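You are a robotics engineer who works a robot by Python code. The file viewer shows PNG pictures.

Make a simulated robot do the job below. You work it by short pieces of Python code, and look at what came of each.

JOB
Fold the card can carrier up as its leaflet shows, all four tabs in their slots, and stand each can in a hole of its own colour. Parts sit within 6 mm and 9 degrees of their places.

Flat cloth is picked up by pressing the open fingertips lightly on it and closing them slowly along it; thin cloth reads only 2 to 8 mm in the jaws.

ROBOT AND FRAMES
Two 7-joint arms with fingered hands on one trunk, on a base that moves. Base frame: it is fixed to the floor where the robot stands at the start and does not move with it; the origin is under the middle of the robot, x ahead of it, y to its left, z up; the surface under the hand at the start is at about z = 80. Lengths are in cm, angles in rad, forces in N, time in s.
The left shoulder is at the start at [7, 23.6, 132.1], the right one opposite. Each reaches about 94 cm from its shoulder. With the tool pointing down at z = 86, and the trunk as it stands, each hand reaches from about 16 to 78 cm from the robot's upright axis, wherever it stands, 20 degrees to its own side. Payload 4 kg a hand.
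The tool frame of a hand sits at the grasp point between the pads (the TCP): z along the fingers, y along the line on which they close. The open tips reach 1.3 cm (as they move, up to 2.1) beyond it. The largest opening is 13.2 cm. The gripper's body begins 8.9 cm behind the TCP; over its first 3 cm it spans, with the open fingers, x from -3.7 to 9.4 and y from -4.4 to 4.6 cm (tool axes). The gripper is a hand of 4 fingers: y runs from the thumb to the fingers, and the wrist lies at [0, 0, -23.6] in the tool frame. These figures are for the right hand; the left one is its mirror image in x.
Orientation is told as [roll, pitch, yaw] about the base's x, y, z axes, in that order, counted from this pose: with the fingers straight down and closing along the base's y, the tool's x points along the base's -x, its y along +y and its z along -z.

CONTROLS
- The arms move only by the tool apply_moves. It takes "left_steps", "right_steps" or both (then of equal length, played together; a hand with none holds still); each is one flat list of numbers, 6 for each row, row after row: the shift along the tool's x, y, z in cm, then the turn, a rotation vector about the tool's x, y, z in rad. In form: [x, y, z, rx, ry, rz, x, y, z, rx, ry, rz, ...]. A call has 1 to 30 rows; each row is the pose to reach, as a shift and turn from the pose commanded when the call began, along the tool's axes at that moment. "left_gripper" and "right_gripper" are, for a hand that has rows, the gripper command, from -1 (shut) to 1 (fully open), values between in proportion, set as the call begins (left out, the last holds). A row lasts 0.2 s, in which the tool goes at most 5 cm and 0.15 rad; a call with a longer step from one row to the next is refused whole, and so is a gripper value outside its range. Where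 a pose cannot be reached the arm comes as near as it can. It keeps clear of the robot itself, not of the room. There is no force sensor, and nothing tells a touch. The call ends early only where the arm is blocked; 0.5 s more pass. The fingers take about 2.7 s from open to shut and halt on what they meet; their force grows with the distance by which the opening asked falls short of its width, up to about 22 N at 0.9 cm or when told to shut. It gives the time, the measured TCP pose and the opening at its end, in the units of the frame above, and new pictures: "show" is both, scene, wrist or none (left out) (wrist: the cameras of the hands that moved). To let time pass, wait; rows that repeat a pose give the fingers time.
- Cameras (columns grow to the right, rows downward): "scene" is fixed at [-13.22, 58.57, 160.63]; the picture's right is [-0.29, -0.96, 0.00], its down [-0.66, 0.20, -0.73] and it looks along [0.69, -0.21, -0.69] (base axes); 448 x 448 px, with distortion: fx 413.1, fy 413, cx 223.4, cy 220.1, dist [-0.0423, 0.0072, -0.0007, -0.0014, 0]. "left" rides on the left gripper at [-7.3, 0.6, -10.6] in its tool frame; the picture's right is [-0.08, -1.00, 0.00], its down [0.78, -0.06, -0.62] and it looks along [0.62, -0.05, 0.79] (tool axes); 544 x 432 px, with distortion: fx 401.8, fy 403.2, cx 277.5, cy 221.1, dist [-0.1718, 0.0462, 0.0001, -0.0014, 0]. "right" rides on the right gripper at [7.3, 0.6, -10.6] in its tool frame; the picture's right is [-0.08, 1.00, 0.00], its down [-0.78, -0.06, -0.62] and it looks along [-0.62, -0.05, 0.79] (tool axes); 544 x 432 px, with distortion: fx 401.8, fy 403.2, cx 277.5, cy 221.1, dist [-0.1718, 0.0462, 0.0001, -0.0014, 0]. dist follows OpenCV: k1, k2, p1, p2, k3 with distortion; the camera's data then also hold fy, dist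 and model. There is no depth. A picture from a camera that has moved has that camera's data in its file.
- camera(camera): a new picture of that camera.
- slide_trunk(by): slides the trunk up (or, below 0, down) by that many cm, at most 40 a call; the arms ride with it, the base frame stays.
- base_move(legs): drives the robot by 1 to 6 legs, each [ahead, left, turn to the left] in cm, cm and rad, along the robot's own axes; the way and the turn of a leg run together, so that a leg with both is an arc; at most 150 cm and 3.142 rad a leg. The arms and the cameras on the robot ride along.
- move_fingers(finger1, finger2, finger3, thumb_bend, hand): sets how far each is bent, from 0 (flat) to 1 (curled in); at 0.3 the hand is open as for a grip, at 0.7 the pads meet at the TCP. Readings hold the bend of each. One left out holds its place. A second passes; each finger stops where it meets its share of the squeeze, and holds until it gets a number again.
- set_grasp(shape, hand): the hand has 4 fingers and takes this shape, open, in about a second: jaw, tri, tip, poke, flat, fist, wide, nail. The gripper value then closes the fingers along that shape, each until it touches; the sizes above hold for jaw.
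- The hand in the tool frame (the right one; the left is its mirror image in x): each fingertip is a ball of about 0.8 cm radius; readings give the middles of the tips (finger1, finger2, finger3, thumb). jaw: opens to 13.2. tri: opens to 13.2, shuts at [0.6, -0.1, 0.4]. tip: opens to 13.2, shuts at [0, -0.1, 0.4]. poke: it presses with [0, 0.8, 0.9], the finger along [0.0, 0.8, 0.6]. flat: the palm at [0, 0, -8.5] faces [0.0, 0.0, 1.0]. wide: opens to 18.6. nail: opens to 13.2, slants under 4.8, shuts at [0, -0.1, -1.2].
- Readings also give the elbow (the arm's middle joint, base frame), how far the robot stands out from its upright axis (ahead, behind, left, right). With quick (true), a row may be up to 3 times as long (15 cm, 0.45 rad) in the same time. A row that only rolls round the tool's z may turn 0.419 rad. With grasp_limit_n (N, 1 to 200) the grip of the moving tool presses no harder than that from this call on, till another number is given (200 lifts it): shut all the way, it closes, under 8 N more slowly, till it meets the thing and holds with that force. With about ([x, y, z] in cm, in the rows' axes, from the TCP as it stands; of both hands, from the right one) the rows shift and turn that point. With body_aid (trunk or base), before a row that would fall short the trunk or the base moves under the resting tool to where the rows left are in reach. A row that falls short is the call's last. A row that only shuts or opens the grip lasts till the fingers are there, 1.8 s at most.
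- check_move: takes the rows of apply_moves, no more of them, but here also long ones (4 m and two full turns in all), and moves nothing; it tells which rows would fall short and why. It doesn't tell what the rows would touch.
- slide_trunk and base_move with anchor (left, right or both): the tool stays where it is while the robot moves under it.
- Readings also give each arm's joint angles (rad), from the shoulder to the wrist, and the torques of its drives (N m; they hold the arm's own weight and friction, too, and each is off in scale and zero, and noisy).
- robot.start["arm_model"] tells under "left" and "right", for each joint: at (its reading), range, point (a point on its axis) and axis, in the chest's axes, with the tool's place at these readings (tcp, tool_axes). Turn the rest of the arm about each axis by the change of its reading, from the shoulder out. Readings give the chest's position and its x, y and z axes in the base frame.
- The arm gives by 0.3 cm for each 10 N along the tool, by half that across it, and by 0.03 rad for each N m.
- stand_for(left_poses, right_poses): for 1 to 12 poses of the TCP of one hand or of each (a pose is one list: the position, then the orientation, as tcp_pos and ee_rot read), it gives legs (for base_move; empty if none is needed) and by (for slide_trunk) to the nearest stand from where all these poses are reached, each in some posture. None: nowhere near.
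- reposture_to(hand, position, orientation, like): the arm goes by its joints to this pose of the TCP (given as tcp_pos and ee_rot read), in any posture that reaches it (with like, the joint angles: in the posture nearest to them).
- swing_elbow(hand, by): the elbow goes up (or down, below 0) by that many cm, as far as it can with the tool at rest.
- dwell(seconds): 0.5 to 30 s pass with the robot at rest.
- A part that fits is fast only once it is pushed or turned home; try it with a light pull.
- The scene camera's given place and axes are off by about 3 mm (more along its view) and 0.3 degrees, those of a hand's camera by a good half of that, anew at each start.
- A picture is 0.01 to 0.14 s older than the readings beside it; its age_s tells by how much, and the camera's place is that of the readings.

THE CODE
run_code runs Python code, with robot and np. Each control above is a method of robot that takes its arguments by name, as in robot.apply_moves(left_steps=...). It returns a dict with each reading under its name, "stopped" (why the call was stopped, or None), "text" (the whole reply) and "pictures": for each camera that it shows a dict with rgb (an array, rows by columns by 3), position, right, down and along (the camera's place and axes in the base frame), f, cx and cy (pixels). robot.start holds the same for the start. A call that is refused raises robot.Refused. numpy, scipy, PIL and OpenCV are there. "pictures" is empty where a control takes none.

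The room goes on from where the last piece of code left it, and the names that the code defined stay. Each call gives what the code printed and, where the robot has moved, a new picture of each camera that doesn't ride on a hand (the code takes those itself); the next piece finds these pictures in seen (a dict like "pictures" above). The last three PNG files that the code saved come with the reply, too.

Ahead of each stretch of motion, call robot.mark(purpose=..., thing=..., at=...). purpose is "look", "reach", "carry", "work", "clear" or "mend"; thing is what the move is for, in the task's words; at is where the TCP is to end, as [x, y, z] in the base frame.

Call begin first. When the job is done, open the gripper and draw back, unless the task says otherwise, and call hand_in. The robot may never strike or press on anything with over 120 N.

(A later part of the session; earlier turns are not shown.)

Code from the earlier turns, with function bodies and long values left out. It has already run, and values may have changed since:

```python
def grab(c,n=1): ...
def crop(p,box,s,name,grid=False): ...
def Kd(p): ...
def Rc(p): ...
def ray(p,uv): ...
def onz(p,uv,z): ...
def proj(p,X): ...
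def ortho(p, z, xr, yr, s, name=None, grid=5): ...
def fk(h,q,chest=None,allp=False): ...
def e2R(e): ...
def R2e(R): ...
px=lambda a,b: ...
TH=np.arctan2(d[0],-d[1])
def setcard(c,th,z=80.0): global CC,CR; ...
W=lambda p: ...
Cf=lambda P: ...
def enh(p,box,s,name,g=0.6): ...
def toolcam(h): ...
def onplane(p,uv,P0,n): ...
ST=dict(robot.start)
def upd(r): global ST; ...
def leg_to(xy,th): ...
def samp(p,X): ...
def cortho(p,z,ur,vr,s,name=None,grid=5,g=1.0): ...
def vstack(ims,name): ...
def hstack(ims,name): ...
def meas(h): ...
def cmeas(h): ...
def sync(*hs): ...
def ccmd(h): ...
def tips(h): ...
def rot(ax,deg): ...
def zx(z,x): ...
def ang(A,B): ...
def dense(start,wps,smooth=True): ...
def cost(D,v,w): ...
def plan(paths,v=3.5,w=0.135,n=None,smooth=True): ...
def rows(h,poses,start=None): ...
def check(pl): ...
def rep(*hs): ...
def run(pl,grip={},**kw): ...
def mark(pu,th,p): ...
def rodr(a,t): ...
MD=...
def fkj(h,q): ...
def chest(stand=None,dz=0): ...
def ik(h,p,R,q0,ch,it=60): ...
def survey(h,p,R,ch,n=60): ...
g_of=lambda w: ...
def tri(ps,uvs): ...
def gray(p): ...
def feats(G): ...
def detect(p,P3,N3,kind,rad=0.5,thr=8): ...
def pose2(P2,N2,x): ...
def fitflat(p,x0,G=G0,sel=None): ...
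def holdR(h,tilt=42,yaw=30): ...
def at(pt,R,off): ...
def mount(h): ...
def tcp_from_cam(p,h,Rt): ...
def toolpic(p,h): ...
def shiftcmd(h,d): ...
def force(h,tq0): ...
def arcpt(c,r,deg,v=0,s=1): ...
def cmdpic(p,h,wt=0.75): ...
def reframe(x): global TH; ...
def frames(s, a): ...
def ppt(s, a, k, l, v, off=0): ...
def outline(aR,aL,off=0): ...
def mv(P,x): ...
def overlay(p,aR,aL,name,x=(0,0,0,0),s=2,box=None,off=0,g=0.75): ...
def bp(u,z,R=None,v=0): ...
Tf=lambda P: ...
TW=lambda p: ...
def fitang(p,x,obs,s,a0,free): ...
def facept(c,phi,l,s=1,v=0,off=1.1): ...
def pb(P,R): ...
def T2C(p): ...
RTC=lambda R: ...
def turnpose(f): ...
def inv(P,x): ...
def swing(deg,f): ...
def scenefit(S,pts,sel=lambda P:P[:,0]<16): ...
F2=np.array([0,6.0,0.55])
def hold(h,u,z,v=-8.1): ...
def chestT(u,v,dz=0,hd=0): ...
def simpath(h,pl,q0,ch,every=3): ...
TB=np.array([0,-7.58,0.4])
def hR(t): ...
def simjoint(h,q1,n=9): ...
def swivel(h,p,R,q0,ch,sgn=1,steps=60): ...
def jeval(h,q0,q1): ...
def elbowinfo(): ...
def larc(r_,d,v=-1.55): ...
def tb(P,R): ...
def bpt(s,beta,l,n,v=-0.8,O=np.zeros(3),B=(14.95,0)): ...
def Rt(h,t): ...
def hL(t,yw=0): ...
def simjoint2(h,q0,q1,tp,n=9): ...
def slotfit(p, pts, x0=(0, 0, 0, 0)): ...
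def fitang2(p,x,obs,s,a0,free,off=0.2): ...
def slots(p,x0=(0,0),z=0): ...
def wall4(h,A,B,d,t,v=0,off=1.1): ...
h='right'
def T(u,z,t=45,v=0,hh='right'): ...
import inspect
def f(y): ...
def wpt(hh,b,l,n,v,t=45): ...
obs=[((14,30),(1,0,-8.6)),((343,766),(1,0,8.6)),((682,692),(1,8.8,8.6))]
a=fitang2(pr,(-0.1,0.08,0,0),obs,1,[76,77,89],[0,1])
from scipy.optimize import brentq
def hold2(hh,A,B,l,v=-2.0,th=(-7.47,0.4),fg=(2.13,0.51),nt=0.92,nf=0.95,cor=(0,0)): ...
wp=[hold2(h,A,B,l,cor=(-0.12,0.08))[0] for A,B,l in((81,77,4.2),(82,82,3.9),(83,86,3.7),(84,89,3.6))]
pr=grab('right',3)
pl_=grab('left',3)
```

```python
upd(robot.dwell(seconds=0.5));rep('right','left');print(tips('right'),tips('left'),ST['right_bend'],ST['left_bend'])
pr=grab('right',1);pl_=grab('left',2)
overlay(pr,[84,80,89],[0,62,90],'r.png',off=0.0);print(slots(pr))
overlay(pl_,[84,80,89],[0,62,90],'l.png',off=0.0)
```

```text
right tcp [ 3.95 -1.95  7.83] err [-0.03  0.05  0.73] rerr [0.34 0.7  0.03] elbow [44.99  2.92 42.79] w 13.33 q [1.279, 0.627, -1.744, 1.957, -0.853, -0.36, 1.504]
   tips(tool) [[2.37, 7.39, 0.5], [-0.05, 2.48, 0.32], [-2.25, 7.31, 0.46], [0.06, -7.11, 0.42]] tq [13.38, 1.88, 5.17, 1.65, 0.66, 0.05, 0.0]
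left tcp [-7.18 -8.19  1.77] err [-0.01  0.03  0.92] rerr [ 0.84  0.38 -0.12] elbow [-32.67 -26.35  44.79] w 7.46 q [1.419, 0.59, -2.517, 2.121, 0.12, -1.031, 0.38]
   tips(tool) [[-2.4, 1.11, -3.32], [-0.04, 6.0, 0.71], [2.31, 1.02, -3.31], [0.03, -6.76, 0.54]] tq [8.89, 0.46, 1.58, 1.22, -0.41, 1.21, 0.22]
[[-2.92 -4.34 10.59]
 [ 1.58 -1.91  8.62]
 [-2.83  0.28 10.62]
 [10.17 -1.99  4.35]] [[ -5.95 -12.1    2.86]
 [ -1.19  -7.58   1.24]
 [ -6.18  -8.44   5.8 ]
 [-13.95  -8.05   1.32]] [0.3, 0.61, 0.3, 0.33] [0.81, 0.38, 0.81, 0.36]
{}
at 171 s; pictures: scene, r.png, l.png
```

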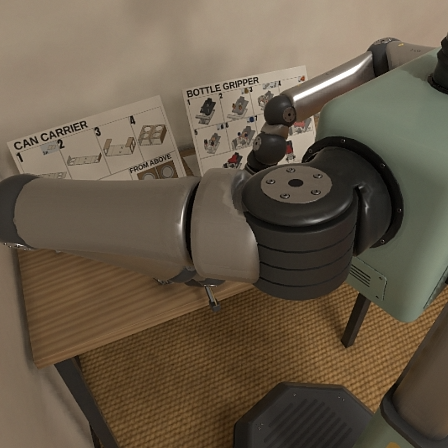

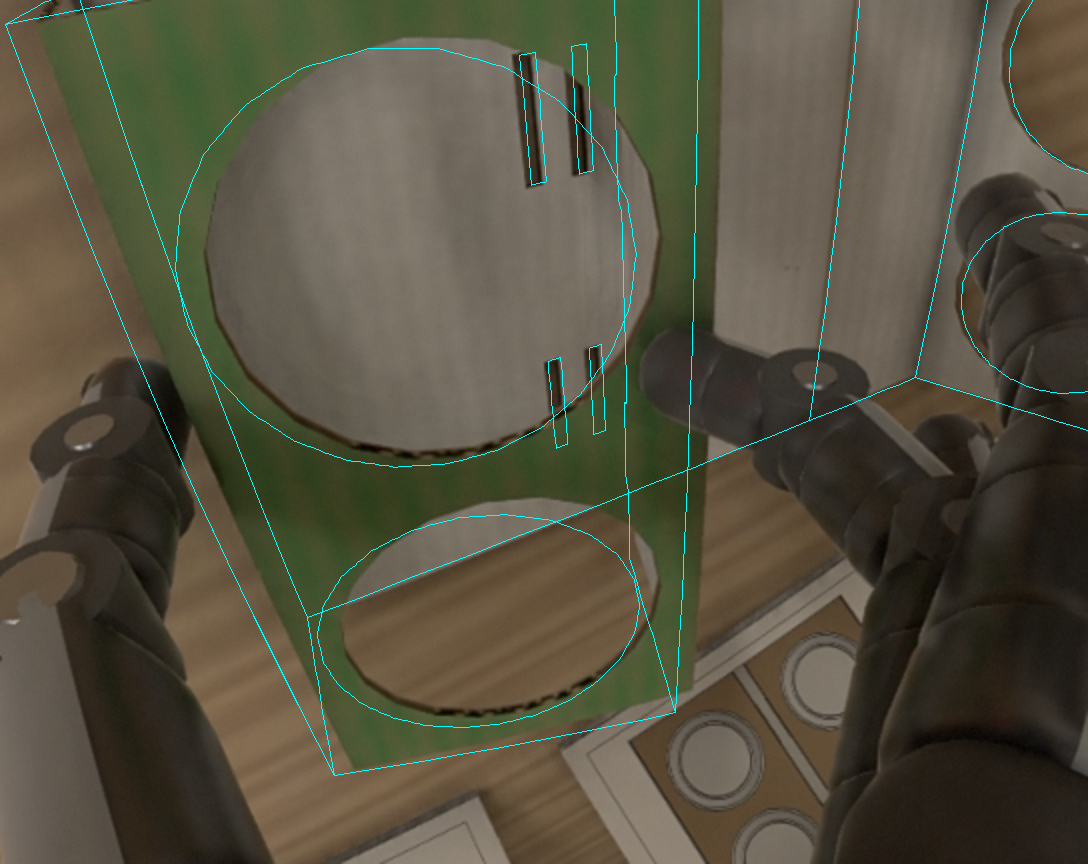

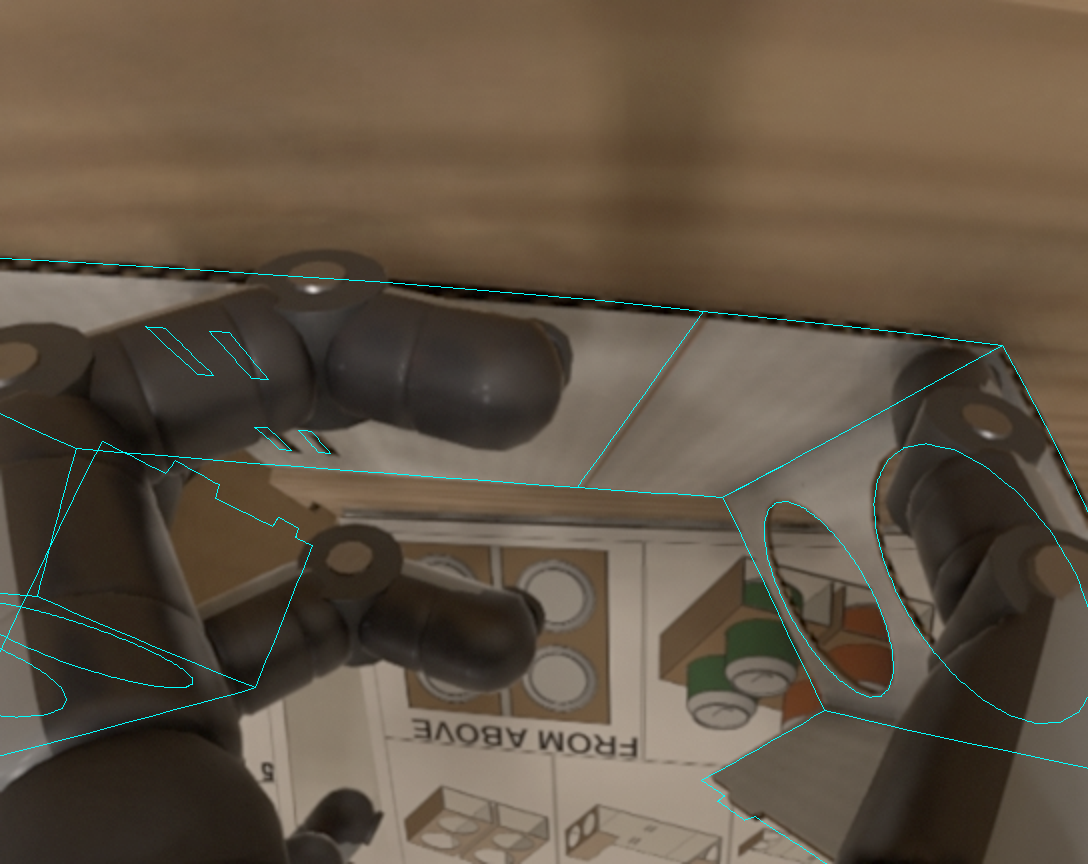

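```python
wp=[hold2(h,A,B,l,cor=(0,0.08))[0] for A,B,l in((82,80,4.2),(77,79,4.2))]
mark('mend','right tabs into their slots',wp[-1][0])
run(plan({h:wp},v=1.2,w=0.07));print(tips(h),ST['right_bend']);rep('left')
pr=grab('right',1);pl_=grab('left',2)
overlay(pr,[77,79,89],[0,62,90],'r.png',off=0.0);print(slots(pr))
P,R=meas('left')
for uv in[(156,141),(5,179),(240,192)]:
    X=onplane(pl_,uv,P+R@np.array([-0.9,0,0]),R[:,0]).ravel()+R@np.array([0.9,0,0]);print(uv,R.T@(X-P),Cf(X))
overlay(pl_,[77,79,89],[0,62,90],'l.png',off=0.0)
```

```text
right tcp [ 5.54 -2.02  8.91] err [ 0.   -0.02  0.1 ] rerr [ 0.06 -0.05  0.09] elbow [51.99  0.25 42.15] w 13.32 q [1.19, 0.826, -1.744, 2.056, -0.583, -0.337, 1.281]
   tips(tool) [[2.37, 7.39, 0.5], [0.09, 2.08, 0.51], [-2.25, 7.31, 0.46], [0.06, -7.11, 0.42]] tq [15.52, 2.27, 8.37, 4.28, 1.56, 0.67, 0.03]
[[-0.64 -4.41 12.98]
 [ 3.58 -2.12  9.76]
 [-0.56  0.21 12.97]
 [10.95 -2.07  4.27]] [0.3, 0.62, 0.3, 0.33]
left tcp [-7.12 -8.11  1.62] err [0.05 0.11 0.77] rerr [ 0.41 -0.4  -0.15] elbow [-32.86 -26.44  45.21] w 7.46 q [1.419, 0.595, -2.512, 2.117, 0.112, -1.011, 0.389]
   tips(tool) [[-2.4, 1.11, -3.32], [0.05, 6.05, 0.48], [2.31, 1.02, -3.31], [0.03, -6.86, 0.02]] tq [9.11, 1.28, 1.38, 0.74, -0.73, 0.2, 0.12]
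{(-1, 1): array([-0.1,  0.6]), (1, 1): array([-0.12,  0.56])}
(156, 141) [0.   4.48 2.11] [-2.64 -6.65  0.06]
(5, 179) [-0.    8.62 -0.79] [ 1.5  -8.32  2.42]
(240, 192) [-0.    1.27 -0.79] [-5.85 -8.55  2.27]
at 172 s; pictures: scene, r.png, l.png
```

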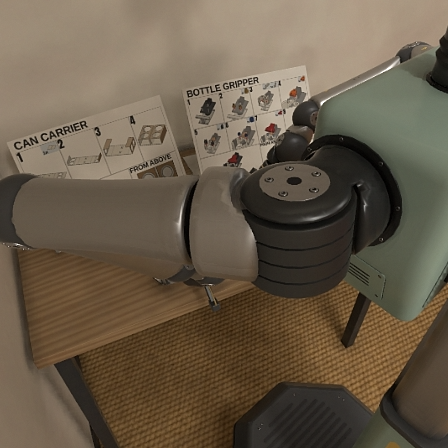

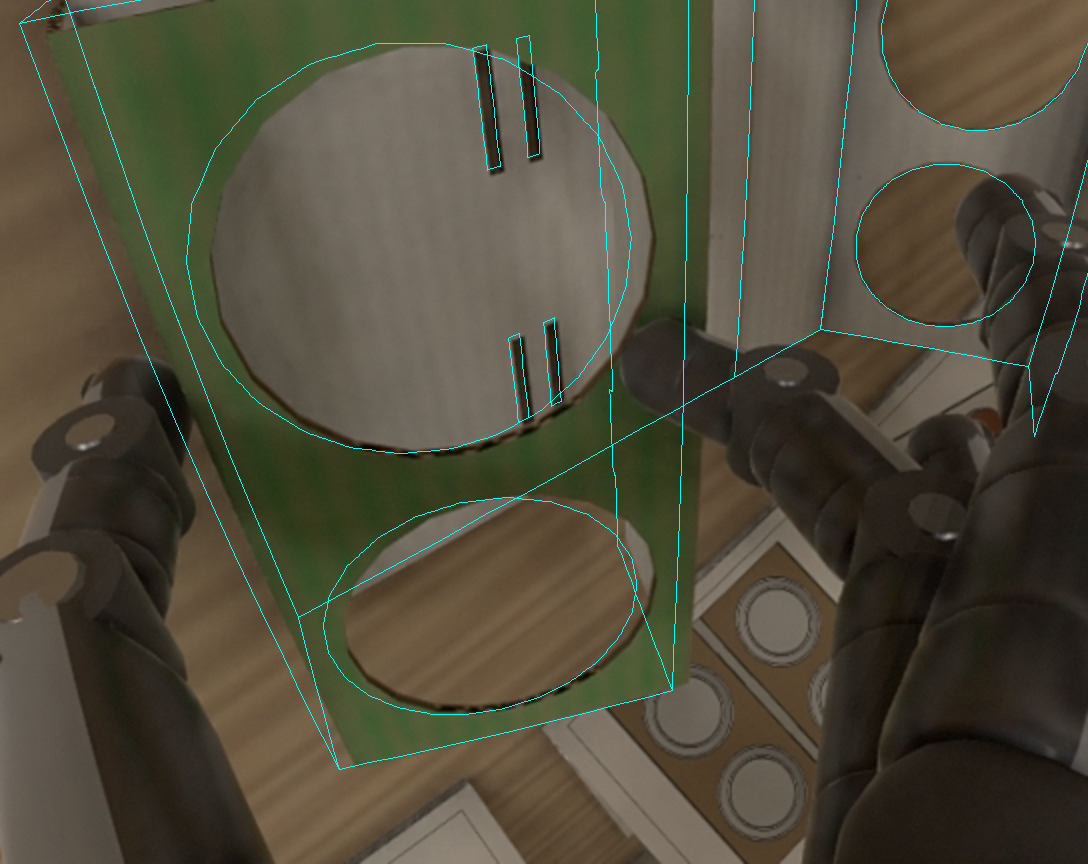

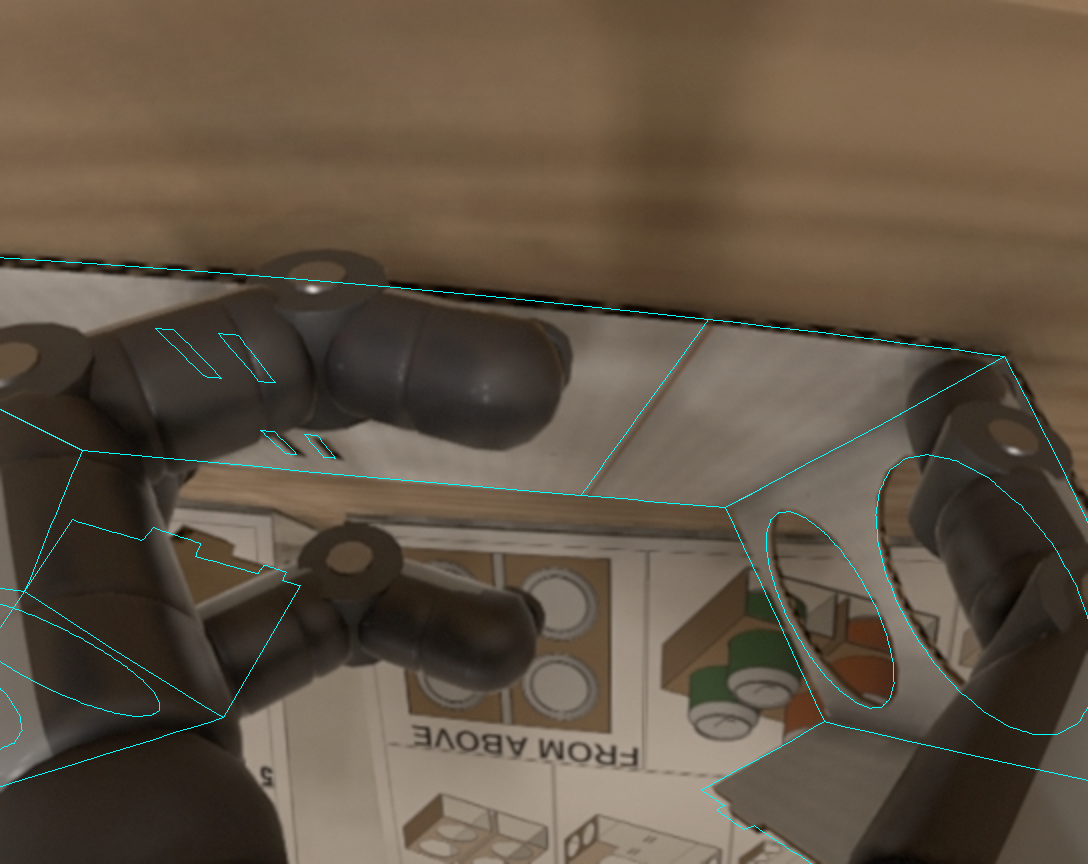

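```python
P,R=meas('left')
for uv in[(156,141),(5,179),(240,192)]:
    X=onplane(pl_,uv,P+R@np.array([-3.25,0,0]),R[:,0]).ravel();t=R.T@(X-P);print(uv,t,'f1',Cf(P+R@np.r_[-2.3,t[1:]]),'f3',Cf(P+R@np.r_[2.3,t[1:]]))
for uv in[(174,279)]:
    X=onplane(pl_,uv,P+R@np.array([1.35,0,0]),R[:,0]).ravel();print(uv,R.T@(X-P))
P,R=meas('right')
for uv in[(393,186),(468,258)]:
    X=onplane(pr,uv,P+R@np.array([0.9,0,0]),R[:,0]).ravel();print(uv,R.T@(X-P))
X=onplane(pr,(531,118),P+R@np.array([3.2,0,0]),R[:,0]).ravel();print(R.T@(X-P))
obs=[((50,34),(1,0,-8.6)),((357,764),(1,0,8.6)),((690,686),(1,8.8,8.6))]
a=fitang2(pr,(-0.1,0.1,0,0),obs,1,[76,77,89],[0,1])
obs=[((186,528),(2,5.63,-2.75)),((235,547),(2,5.63,-2.75))]
enh(pl_,(50,220,180,330),7,'l.png')
```

```text
(156, 141) [-3.25  3.14 -2.38] f1 [ -3.88 -11.29   2.13] f3 [-4.06 -7.68  4.98]
(5, 179) [-3.25  5.82 -4.26] f1 [ -1.2  -12.37   3.66] f3 [-1.38 -8.77  6.51]
(240, 192) [-3.25  1.06 -4.26] f1 [ -5.96 -12.52   3.55] f3 [-6.13 -8.92  6.41]
(174, 279) [ 1.35  3.11 -2.31]
(393, 186) [ 0.9   3.54 -0.88]
(468, 258) [ 0.9   4.63 -4.03]
[ 3.2   6.88 -1.49]
angles [80.37 76.38 89.  ] res [ 0.98 -4.35 -0.68  3.35 -2.06  0.92]
at 172 s; pictures: l.png
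```

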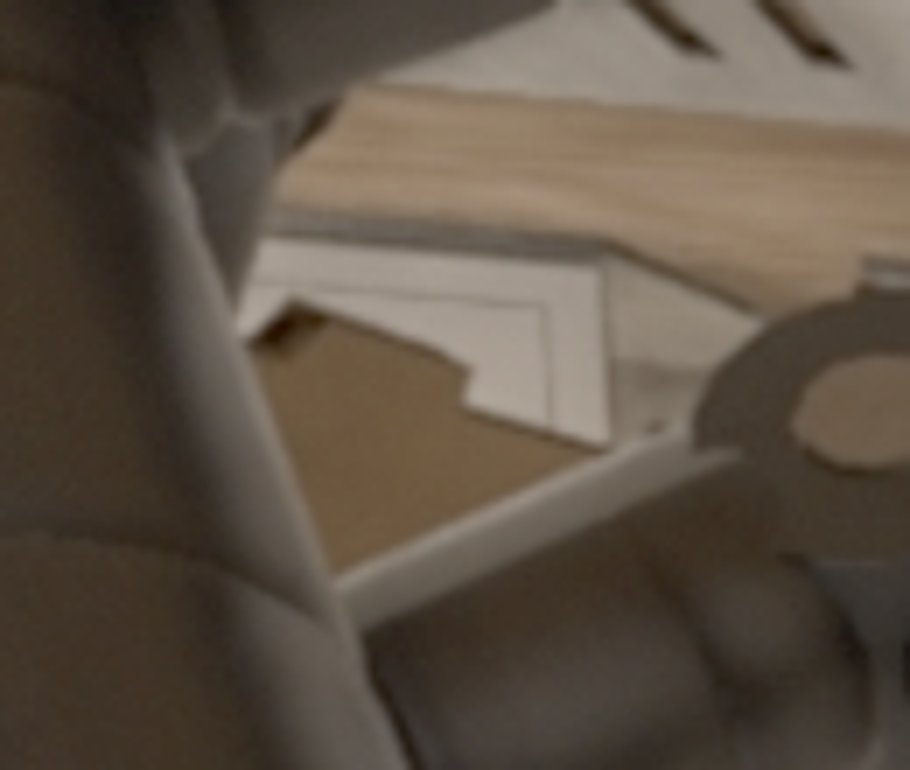

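```python
reframe([-0.1,0.08,0,0])
kw=dict(th=(-7.11,0.42),fg=(2.1,0.5))
S=((79,77,4.25),(76,81,4.25),(76,86,4.2),(78,90,4.2),(81,91.5,4.2),(83,92,4.2))
for A,B,l in S: print(A,B,hold2(h,A,B,l,**kw)[1:])
wp=[hold2(h,A,B,l,**kw)[0] for A,B,l in S]
mark('work','right tabs into their slots',hold2(h,90,90,4.2,**kw)[0][0])
run(plan({h:wp},v=1.2,w=0.07));print(tips(h),ST['right_bend'])
pr=grab('right',2);pl_=grab('left',2)
overlay(pr,[83,92,89],[0,62,90],'r.png',off=0.0);print(slots(pr))
overlay(pl_,[83,92,89],[0,62,90],'l.png',off=0.0,s=5,box=(30,170,230,330))
```

```text
79 77 (7.799552425330804, np.float64(37.10118340666295), array([-0.05,  3.97]))
76 81 (7.858028027225201, np.float64(36.61388049969853), array([0.26, 3.72]))
76 86 (7.923744693310885, np.float64(32.52556643893251), array([0.45, 2.81]))
78 90 (7.998548088113894, np.float64(26.958563388026455), array([0.58, 1.8 ]))
81 91.5 (8.028077451073933, np.float64(22.610359481466595), array([0.61, 1.08]))
83 92 (8.038096160126399, np.float64(20.159641236640624), array([0.62, 0.69]))
right tcp [ 4.32 -2.    6.97] err [0.02 0.   0.07] rerr [-0.06  0.01 -0.25] elbow [42.11  3.18 43.35] w 13.25 q [1.302, 0.552, -1.747, 1.908, -0.972, -0.349, 1.59]
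   tips(tool) [[2.37, 7.39, 0.5], [-0.03, 1.95, 0.7], [-2.25, 7.31, 0.46], [0.07, -7.12, 0.4]] tq [17.94, 0.89, 8.36, 3.06, 0.86, 0.2, -0.05]
[[-2.8  -4.33  9.05]
 [ 2.24 -1.96  6.99]
 [-2.7   0.29  9.06]
 [10.86 -2.1   4.14]] [0.3, 0.62, 0.3, 0.33]
{}
at 174 s; pictures: scene, r.png, l.png
```

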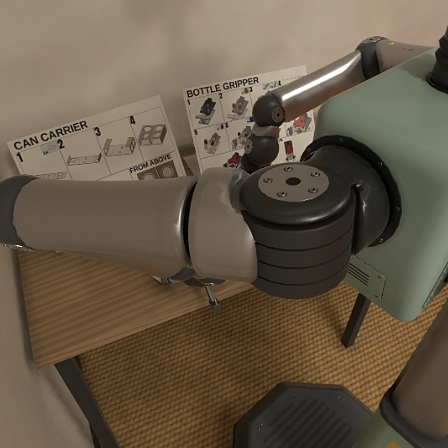

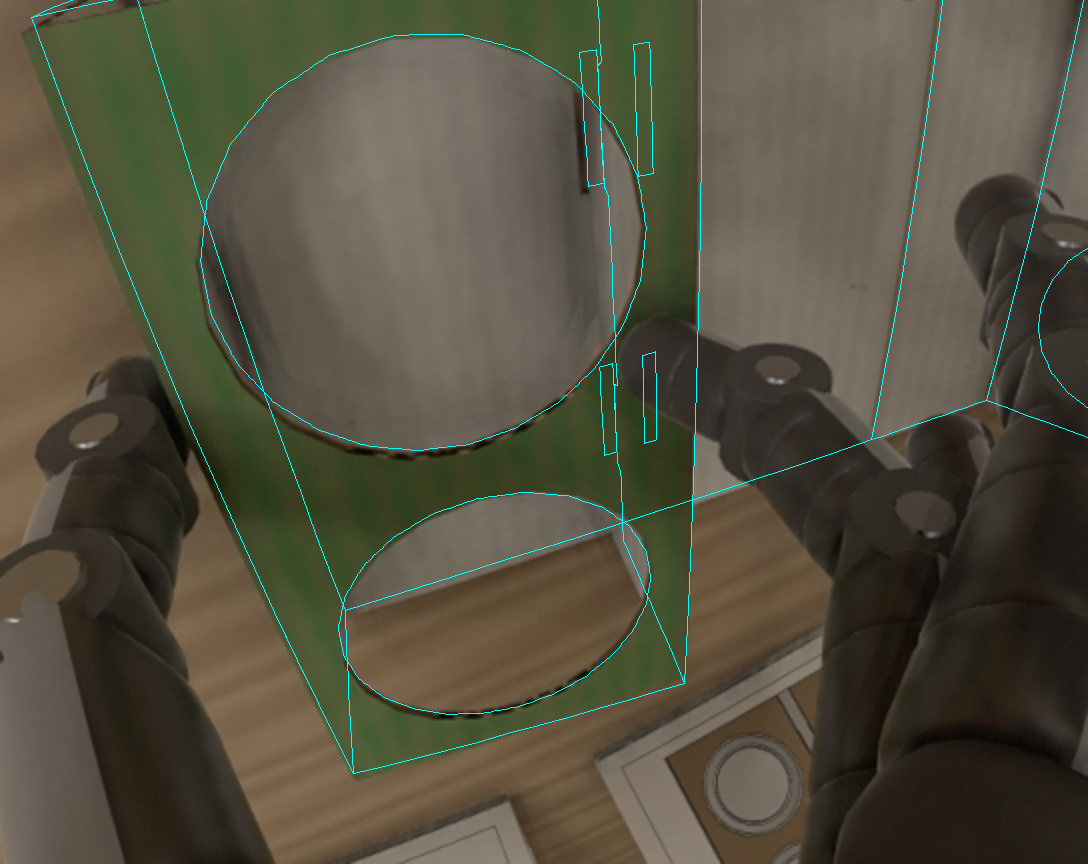

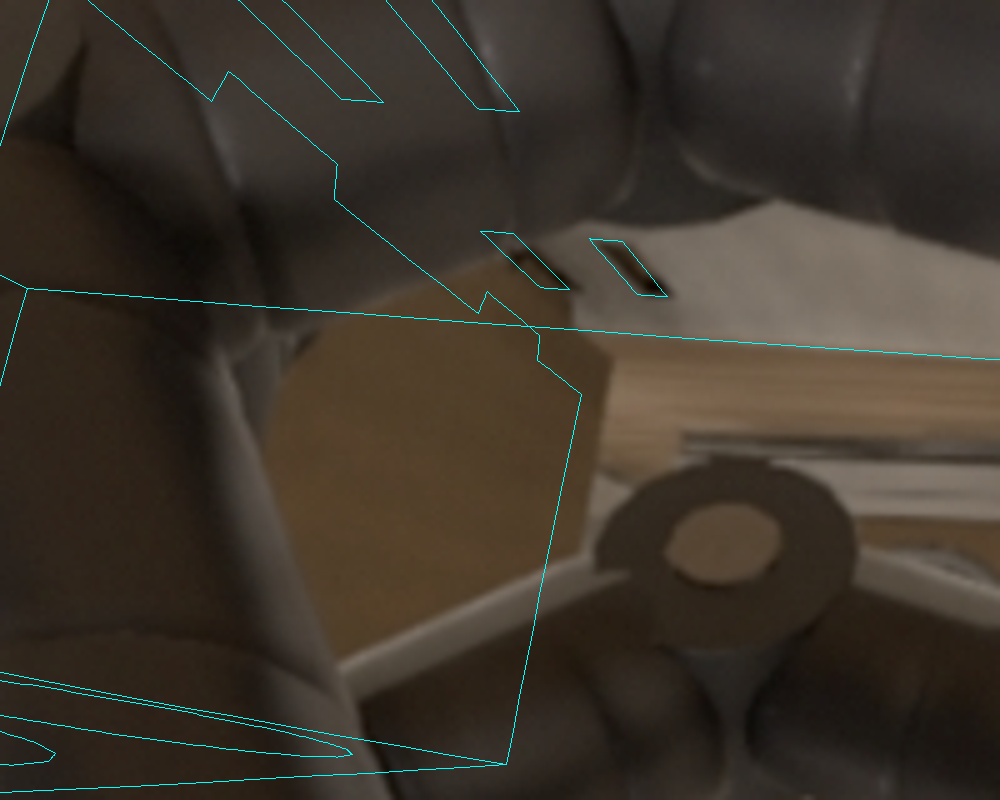

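```python
pr=grab('right',6);pl_=grab('left',6)
enh(pr,(250,20,340,290),4,'r.png',0.6)
enh(pl_,(110,200,180,270),14,'l.png',0.6)
for p in(pr,pl_): print(Cf(p['position']))
```

```text
[ 7.42 -9.37 17.27]
[ -5.9  -20.65   5.27]
at 174 s; pictures: r.png, l.png
```

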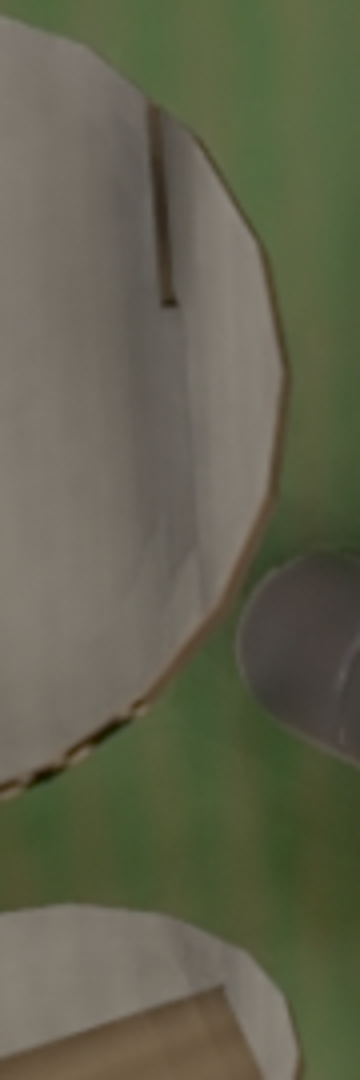

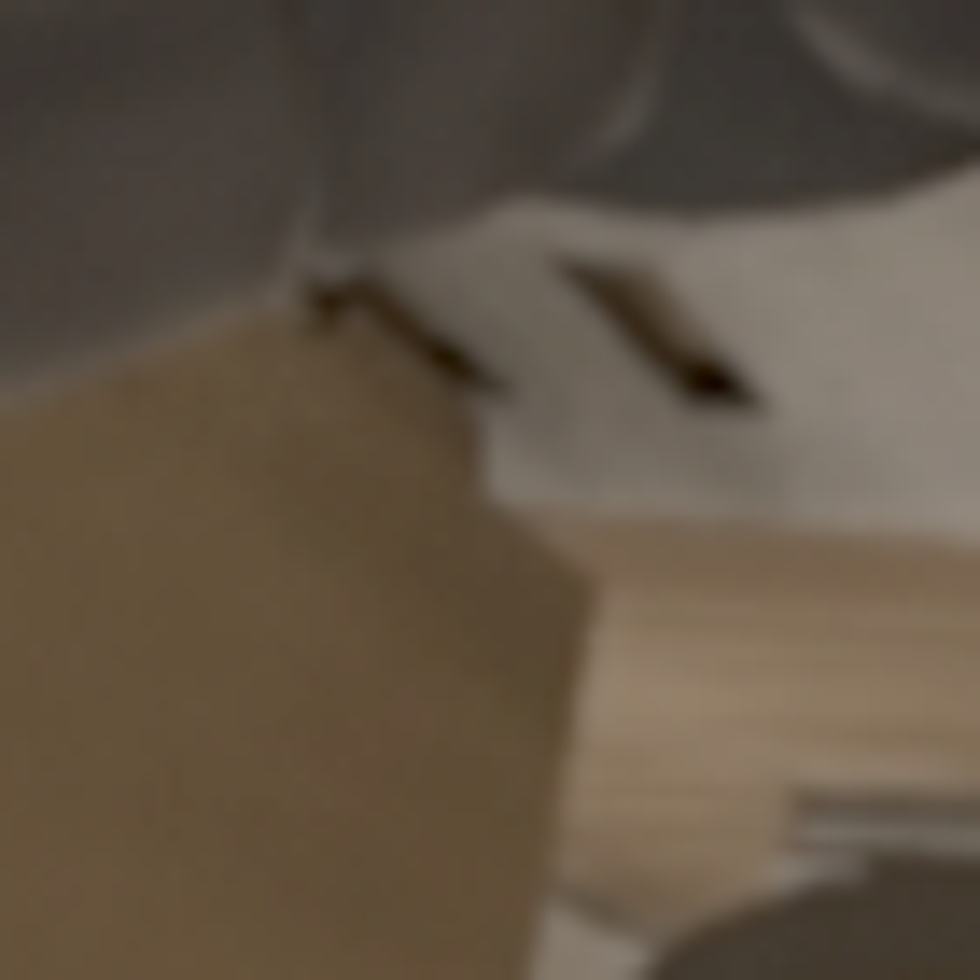

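```python
def onv(p,uv,v): return Cf(onplane(p,uv,W([0,v,0]),CR[:,1]).ravel())
def onzc(p,uv,z): return Cf(onplane(p,uv,W([0,0,z]),CR[:,2]).ravel())
px=lambda x,y:(110+x/14-.5,200+y/14-.5)
for n,uv,v in(('slotR far outer',(512,393),5.65),('slotL far inner',(690,405),5.65),('slotL far outer',(765,408),5.65),('tab far tip',(475,410),5.45),('tab far root',(490,500),5.6),('flap corner',(603,578),8.33),('tab near tip outer',(355,300),2.75)):
    print(n,onv(pl_,px(*uv),v))
px=lambda x,y:(250+x/4-.5,20+y/4-.5)
for n,uv,z in(('slot far inner-side',(162,307),0),('tab edge',(175,280),0),('slot edge',(159,280),0),('tab edge',(162,120),0),('slot edge',(148,120),0),('base far edge x flap',(222,987),0)):
    print(n,onzc(pr,px(*uv),z))
```

```text
slotR far outer [ 0.28  5.65 -0.  ]
slotL far inner [-0.57  5.65 -0.01]
slotL far outer [-0.93  5.65 -0.02]
tab far tip [0.39 5.45 0.13]
tab far root [0.31 5.6  0.52]
flap corner [0.32 8.33 0.39]
tab near tip outer [0.31 2.75 0.23]
slot far inner-side [ 1.05 -2.41  0.  ]
tab edge [ 0.87 -2.71  0.  ]
slot edge [ 1.07 -2.75  0.  ]
tab edge [ 0.9  -4.61  0.  ]
slot edge [ 1.06 -4.63  0.  ]
base far edge x flap [0.78 8.91 0.  ]
at 174 s; pictures: none, as the robot has not moved
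```

```python
wp=[hold2(h,A,B,4.2,**kw)[0] for A,B in((83.7,92.4),(84.6,92.8),(85.5,93.2))]
run({h:wp});print(tips(h),ST['right_bend'])
pr=grab('right',4);pl_=grab('left',4)
enh(pr,(250,20,340,290),4,'r.png',0.6)
enh(pl_,(110,200,180,270),14,'l.png',0.6)
```

```text
right tcp [ 4.02 -1.93  6.82] err [0.07 0.07 0.27] rerr [-0.17  0.16 -0.08] elbow [39.94  3.82 43.95] w 13.26 q [1.335, 0.485, -1.768, 1.859, -1.028, -0.318, 1.641]
   tips(tool) [[2.37, 7.39, 0.5], [0.0, 2.17, 0.74], [-2.25, 7.31, 0.46], [-0.04, -7.13, 0.4]] tq [18.86, 1.69, 7.98, 2.33, 0.3, 0.26, 0.05]
[[-3.21 -4.28  8.48]
 [ 1.73 -1.93  6.74]
 [-3.11  0.34  8.48]
 [10.73 -1.91  4.38]] [0.3, 0.61, 0.3, 0.33]
at 175 s; pictures: scene, r.png, l.png
```

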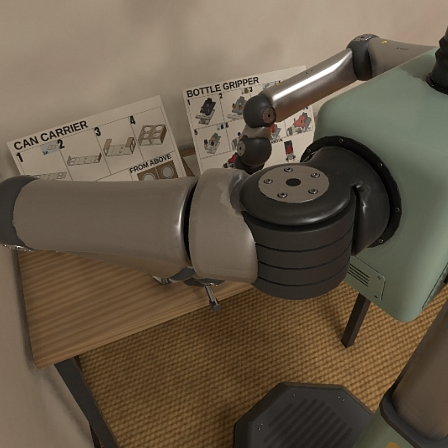

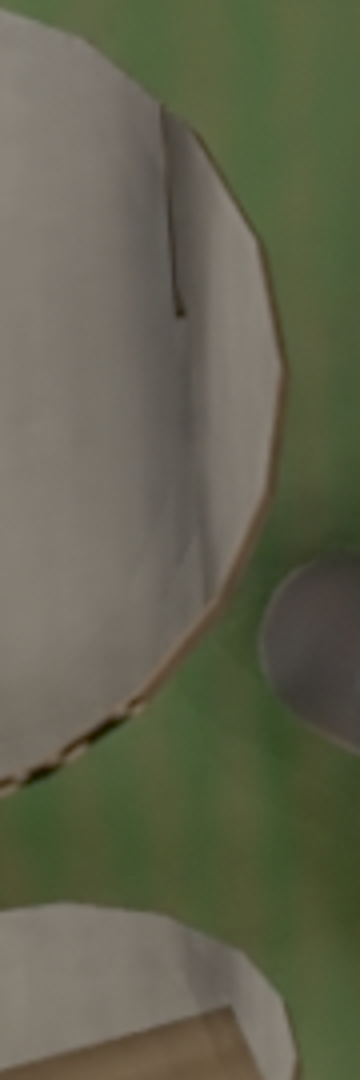

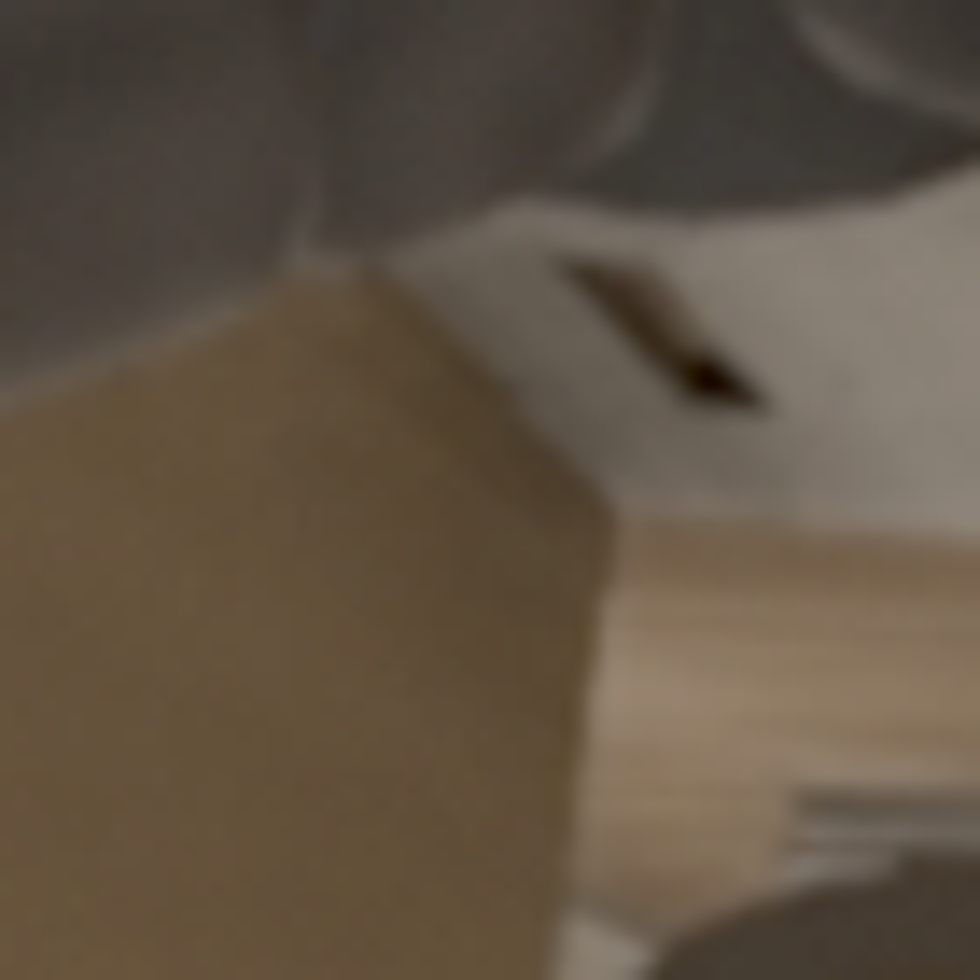

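```python
wp=[hold2(h,A,B,4.2,**kw)[0] for A,B in((86.5,93.7),(87.5,94.2),(87.5,94.2))]
run({h:wp});print(tips(h),ST['right_bend'])
pa=grab('left',3)
wp=[hold2(h,A,B,4.2,**kw)[0] for A,B in((86.5,91),(85.5,87),(85,84))]
mark('clear','right tabs',wp[-1][0])
run({h:wp});print(tips(h),ST['right_bend'])
pr=grab('right',3);pl_=grab('left',4)
overlay(pr,[88,91.5,90],[0,62,90],'r.png',off=0.2)
hstack([enh(p,(110,200,180,270),8,'l.png',0.6) for p in(pa,pl_)],'l.png')
```

```text
right tcp [ 3.9  -1.99  6.51] err [0.21 0.01 0.27] rerr [-0.11  0.2   0.15] elbow [38.    3.67 44.03] w 13.21 q [1.349, 0.436, -1.772, 1.822, -1.084, -0.298, 1.672]
   tips(tool) [[2.37, 7.39, 0.5], [0.0, 2.02, 0.43], [-2.25, 7.31, 0.46], [-0.04, -7.1, 0.4]] tq [18.35, 0.62, 8.54, 1.39, 1.62, -0.18, -0.01]
[[-3.38 -4.38  7.8 ]
 [ 1.84 -2.    6.58]
 [-3.31  0.24  7.81]
 [10.7  -1.94  4.42]] [0.3, 0.64, 0.3, 0.33]
right tcp [ 4.39 -1.83  7.6 ] err [-0.04  0.17  0.08] rerr [ 0.06 -0.31  0.09] elbow [44.43  2.77 43.05] w 13.23 q [1.283, 0.625, -1.747, 1.955, -0.867, -0.358, 1.513]
   tips(tool) [[2.37, 7.39, 0.5], [0.01, 2.16, 0.59], [-2.25, 7.31, 0.46], [-0.04, -7.1, 0.4]] tq [17.61, 2.6, 8.79, 3.69, 1.2, 0.14, -0.07]
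[[-2.51 -4.21 10.27]
 [ 2.19 -1.84  7.98]
 [-2.43  0.41 10.27]
 [10.66 -1.78  4.24]] [0.3, 0.61, 0.3, 0.33]
at 177 s; pictures: scene, r.png, l.png
```

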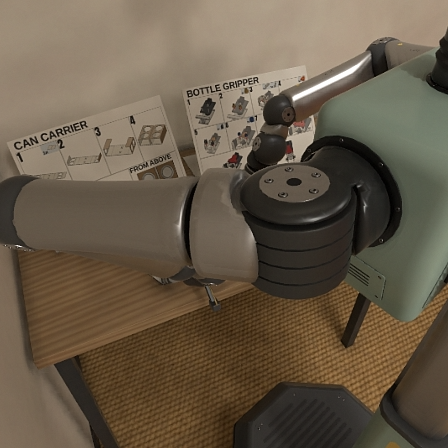

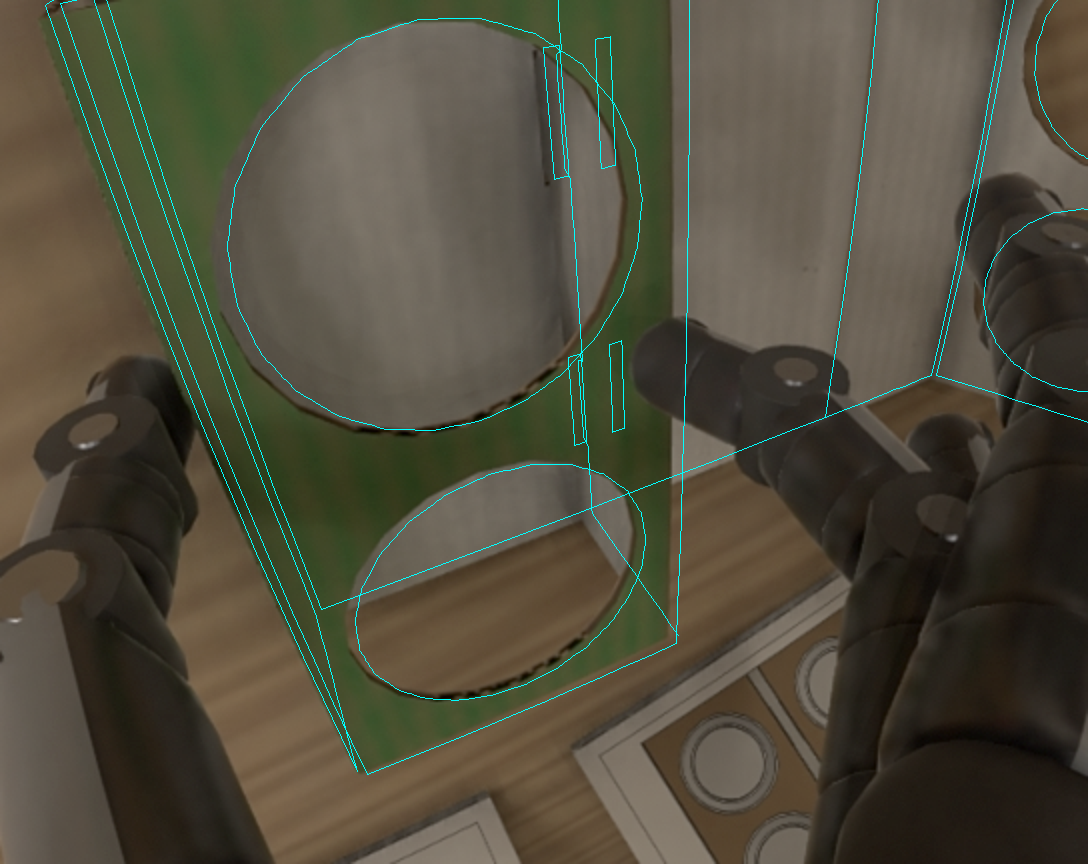

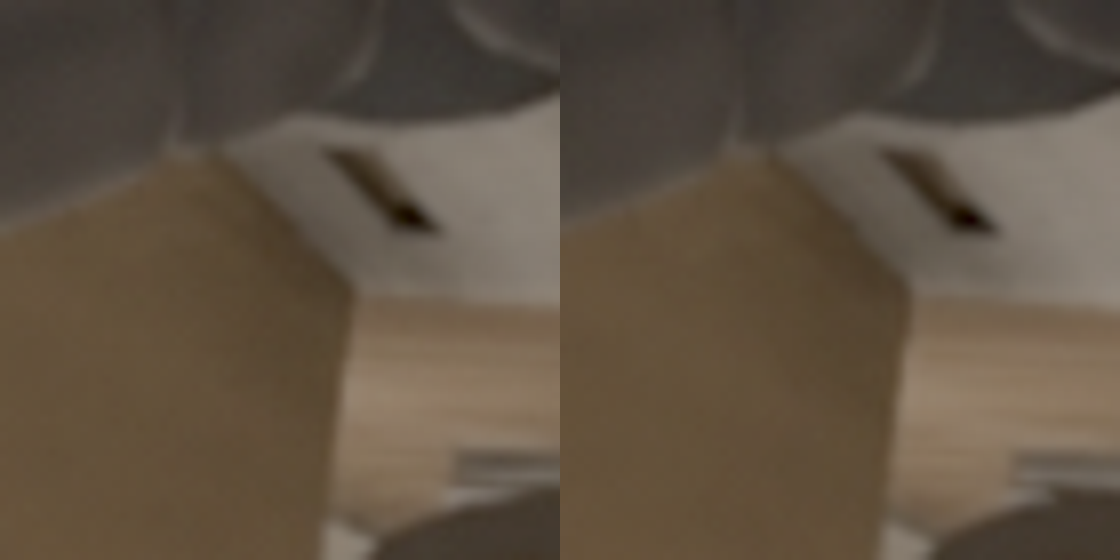

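```python
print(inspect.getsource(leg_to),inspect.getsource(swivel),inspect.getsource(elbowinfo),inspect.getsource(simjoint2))
print(Tf(CC), TH, chest()[0], Tf(ST['chest position']))
def margin(hh,q): rg=MD[hh][3];return min((q-rg[:,0]).min(),(rg[:,1]-q).min())
def simq(hh,pl,q0,ch):
    q=np.array(q0);m=9;eu=[];E=0
    for p,R in pl:
        q,e,pts=ik(hh,p,R,q,ch);m=min(m,margin(hh,q));eu.append(Tf(W(pts[3])));E=max(E,e)
    eu=np.array(eu)
    return q,'e %.1f margin %.2f elbow u %.0f..%.0f z %.0f..%.0f'%(E,m,eu[:,0].min(),eu[:,0].max(),eu[:,2].min(),eu[:,2].max())
TL=lambda u,z,t=45,v=0:T(u,z,t,v,'left')
pL,RL=ccmd('left');pR,RR=ccmd('right')
wl=[(pL+[0.5,-2.5,3.5],RL),TL(17,4,35,-13),TL(17.4,1.05,45,-7.3),TL(12.5,5.3,45,-7.3),TL(15,1,45,-7),TL(11.3,4,57,-1.5),TL(10.6,4.2,18,-1.5)]
for st in [None,(25,-48,0,16),(30,-47,0,16),(30,-47,0,5),(34,-46,0,10)]:
    ch=chest() if st is None else chestT(*st)
    print('stand',st)
    print('  L',*simq('left',plan({'left':wl})['left'],ST['left_joint angles'],ch))
    for pitch,tl in((38,0),(25,0),(25,15),(15,15)):
        R=rot('x',pitch)@Rt('right',tl)
        print('  R',pitch,tl,*simq('right',plan({'right':[(pR+[3,-1,3],RR),(at([2.5,-7.85,6.6],R,F2),R)]})['right'],ST['right_joint angles'],ch))
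```

```text
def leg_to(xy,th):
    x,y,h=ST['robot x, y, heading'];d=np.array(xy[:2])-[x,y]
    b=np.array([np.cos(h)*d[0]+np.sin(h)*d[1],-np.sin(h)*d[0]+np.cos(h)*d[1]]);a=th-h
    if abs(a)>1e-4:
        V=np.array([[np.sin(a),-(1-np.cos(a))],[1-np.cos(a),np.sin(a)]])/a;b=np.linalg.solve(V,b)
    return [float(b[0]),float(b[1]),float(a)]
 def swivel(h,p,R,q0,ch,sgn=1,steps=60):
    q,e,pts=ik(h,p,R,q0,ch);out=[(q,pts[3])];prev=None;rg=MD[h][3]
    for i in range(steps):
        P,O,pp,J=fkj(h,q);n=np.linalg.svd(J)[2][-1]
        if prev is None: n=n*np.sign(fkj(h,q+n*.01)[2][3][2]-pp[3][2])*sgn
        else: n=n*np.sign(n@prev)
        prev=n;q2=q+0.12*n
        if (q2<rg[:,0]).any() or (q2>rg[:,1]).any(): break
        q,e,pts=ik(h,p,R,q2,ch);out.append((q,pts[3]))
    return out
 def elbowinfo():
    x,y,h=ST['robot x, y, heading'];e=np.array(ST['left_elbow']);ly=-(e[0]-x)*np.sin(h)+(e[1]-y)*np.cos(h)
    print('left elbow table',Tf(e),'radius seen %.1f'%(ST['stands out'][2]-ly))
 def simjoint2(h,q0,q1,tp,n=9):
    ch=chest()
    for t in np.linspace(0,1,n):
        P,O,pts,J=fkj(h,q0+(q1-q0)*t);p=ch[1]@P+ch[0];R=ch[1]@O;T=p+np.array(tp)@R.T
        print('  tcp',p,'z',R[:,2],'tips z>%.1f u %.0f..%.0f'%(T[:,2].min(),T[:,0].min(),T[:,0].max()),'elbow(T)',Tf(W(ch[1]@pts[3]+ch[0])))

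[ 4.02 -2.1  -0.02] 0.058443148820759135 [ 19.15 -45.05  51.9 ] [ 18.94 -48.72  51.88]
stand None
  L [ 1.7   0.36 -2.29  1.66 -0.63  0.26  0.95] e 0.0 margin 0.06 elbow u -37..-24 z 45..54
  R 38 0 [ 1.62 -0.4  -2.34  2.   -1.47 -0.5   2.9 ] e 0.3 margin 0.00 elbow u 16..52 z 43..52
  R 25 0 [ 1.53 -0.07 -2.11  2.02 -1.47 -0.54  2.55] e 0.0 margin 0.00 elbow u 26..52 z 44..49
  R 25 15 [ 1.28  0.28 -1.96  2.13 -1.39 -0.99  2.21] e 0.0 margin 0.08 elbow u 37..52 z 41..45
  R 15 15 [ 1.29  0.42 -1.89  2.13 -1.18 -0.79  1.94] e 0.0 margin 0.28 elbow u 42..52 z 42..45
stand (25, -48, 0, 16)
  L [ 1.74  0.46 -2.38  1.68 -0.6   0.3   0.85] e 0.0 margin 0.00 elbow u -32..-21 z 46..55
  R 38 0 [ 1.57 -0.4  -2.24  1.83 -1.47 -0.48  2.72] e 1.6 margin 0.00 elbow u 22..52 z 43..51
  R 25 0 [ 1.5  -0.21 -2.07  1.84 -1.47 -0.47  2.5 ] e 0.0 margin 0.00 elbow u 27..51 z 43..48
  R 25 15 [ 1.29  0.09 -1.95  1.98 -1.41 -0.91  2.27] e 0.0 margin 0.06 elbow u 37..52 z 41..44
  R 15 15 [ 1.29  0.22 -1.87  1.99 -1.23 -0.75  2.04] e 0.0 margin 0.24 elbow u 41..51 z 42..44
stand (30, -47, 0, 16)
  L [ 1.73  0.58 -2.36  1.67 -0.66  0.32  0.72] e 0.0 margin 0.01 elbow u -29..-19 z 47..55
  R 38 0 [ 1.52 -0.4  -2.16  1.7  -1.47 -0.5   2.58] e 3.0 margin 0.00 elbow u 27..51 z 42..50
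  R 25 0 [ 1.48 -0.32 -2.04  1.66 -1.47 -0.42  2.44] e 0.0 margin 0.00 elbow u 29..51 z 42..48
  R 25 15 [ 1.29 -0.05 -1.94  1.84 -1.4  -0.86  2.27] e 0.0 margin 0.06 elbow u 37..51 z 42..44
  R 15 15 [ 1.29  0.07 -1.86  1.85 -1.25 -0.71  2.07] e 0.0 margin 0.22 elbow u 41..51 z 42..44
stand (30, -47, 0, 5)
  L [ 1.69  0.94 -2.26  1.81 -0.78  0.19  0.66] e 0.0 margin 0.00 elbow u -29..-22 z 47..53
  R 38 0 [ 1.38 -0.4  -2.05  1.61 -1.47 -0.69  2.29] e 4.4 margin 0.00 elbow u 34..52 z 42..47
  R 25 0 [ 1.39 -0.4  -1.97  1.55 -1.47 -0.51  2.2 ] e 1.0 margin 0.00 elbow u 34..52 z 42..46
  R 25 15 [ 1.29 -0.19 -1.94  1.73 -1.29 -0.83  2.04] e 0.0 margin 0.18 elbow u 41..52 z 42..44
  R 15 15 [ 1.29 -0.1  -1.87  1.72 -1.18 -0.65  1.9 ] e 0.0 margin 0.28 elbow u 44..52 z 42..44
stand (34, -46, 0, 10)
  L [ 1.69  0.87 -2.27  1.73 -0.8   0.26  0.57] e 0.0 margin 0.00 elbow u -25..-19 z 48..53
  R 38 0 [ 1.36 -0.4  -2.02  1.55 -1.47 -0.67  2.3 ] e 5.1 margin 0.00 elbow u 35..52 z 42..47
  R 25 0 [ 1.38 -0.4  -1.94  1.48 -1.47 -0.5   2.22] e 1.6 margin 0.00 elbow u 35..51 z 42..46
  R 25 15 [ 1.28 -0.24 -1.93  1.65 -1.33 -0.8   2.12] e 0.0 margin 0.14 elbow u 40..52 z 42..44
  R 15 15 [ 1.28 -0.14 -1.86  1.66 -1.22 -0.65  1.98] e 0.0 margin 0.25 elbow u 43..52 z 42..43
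at 177 s; pictures: none, as the robot has not moved
```

```python
mark('clear','card can carrier',pR+[3,-1.5,3])
run(plan({'right':[(pR+[1,0,1.2],RR),(pR+[2.5,-2,3.5],RR)],'left':[(pL+[0.1,-0.6,2],RL),(pL+[0.8,-4.5,4],RL)]},n=5))
pr=grab('right',2);pl_=grab('left',2)
overlay(pl_,[88,91.5,90],[0,62,90],'l.png',s=1.5)
upd(robot.move_fingers(finger1=0.8,finger3=0.8,finger2=0.38,thumb_bend=0.56,hand='right'))
upd(robot.set_grasp(shape='jaw',hand='left'))
print(ST['robot x, y, heading'],Tf([*ST['robot x, y, heading'][:2],80]),ST['stands out'])
tgt=TW([27.5,-48.8,0]);leg=leg_to(tgt,ST['robot x, y, heading'][2]);print(leg)
rep('left','right');print(tips('left'),tips('right'))
```

```text
right tcp [ 6.84 -3.93 11.06] err [-0.1   0.07  0.04] rerr [-0.06 -0.31  0.09] elbow [46.99  2.84 44.73] w 13.21 q [1.335, 0.705, -1.724, 2.122, -0.939, -0.37, 1.613]
   tips(tool) [[2.37, 7.39, 0.5], [0.01, 2.16, 0.59], [-2.25, 7.31, 0.46], [-0.04, -7.1, 0.4]] tq [17.46, 3.07, 8.54, 2.91, 0.96, 0.14, -0.03]
left tcp [ -6.33 -12.72   4.84] err [-0.06  0.08 -0.01] rerr [-0.13  0.07  0.01] elbow [-36.05 -33.09  42.66] w 7.21 q [1.288, 0.794, -2.403, 2.302, 0.279, -1.124, 0.021]
   tips(tool) [[-2.4, 1.11, -3.32], [-0.02, 6.13, 0.59], [2.31, 1.02, -3.31], [0.02, -6.52, 0.36]] tq [11.95, 1.5, 4.94, 5.28, 1.03, 0.07, 0.05]
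[15.56, 19.02, 0.428] [ 18.91 -49.     0.  ] [47.1, 28.8, 54.9, 50.7]
[-2.162931340307418, -8.318468601476665, 0.0]
left tcp [ -6.41 -12.76   4.77] err [-0.15  0.04 -0.08] rerr [0.05 0.08 0.12] elbow [-35.95 -33.15  42.19] w 13.08 q [1.286, 0.791, -2.403, 2.3, 0.281, -1.126, 0.021]
   tips(tool) [[-2.32, 6.84, 0.76], [0.03, 7.32, 0.49], [2.35, 6.95, 0.63], [0.01, -7.49, 0.4]] tq [11.45, 1.42, 4.6, 5.88, 1.01, 0.15, 0.05]
right tcp [ 6.99 -3.94 11.02] err [ 0.05  0.06 -0.  ] rerr [-0.06 -0.31  0.09] elbow [47.46  2.99 44.24] w 2.61 q [1.333, 0.705, -1.724, 2.122, -0.937, -0.372, 1.613]
   tips(tool) [[2.35, 0.04, 0.17], [-0.04, 5.99, 0.48], [-2.32, 0.12, 0.17], [0.02, -3.36, 0.39]] tq [16.53, 2.35, 8.18, 3.23, 0.97, 0.23, -0.05]
[[  0.5  -13.86   2.83]
 [  0.89 -12.16   4.49]
 [  0.44 -10.26   5.81]
 [-13.9  -12.78   4.37]] [[ 6.88 -6.29 10.89]
 [ 1.35 -3.9  13.11]
 [ 6.8  -1.62 10.91]
 [ 9.87 -3.95  9.25]]
at 181 s; pictures: scene, l.png
```

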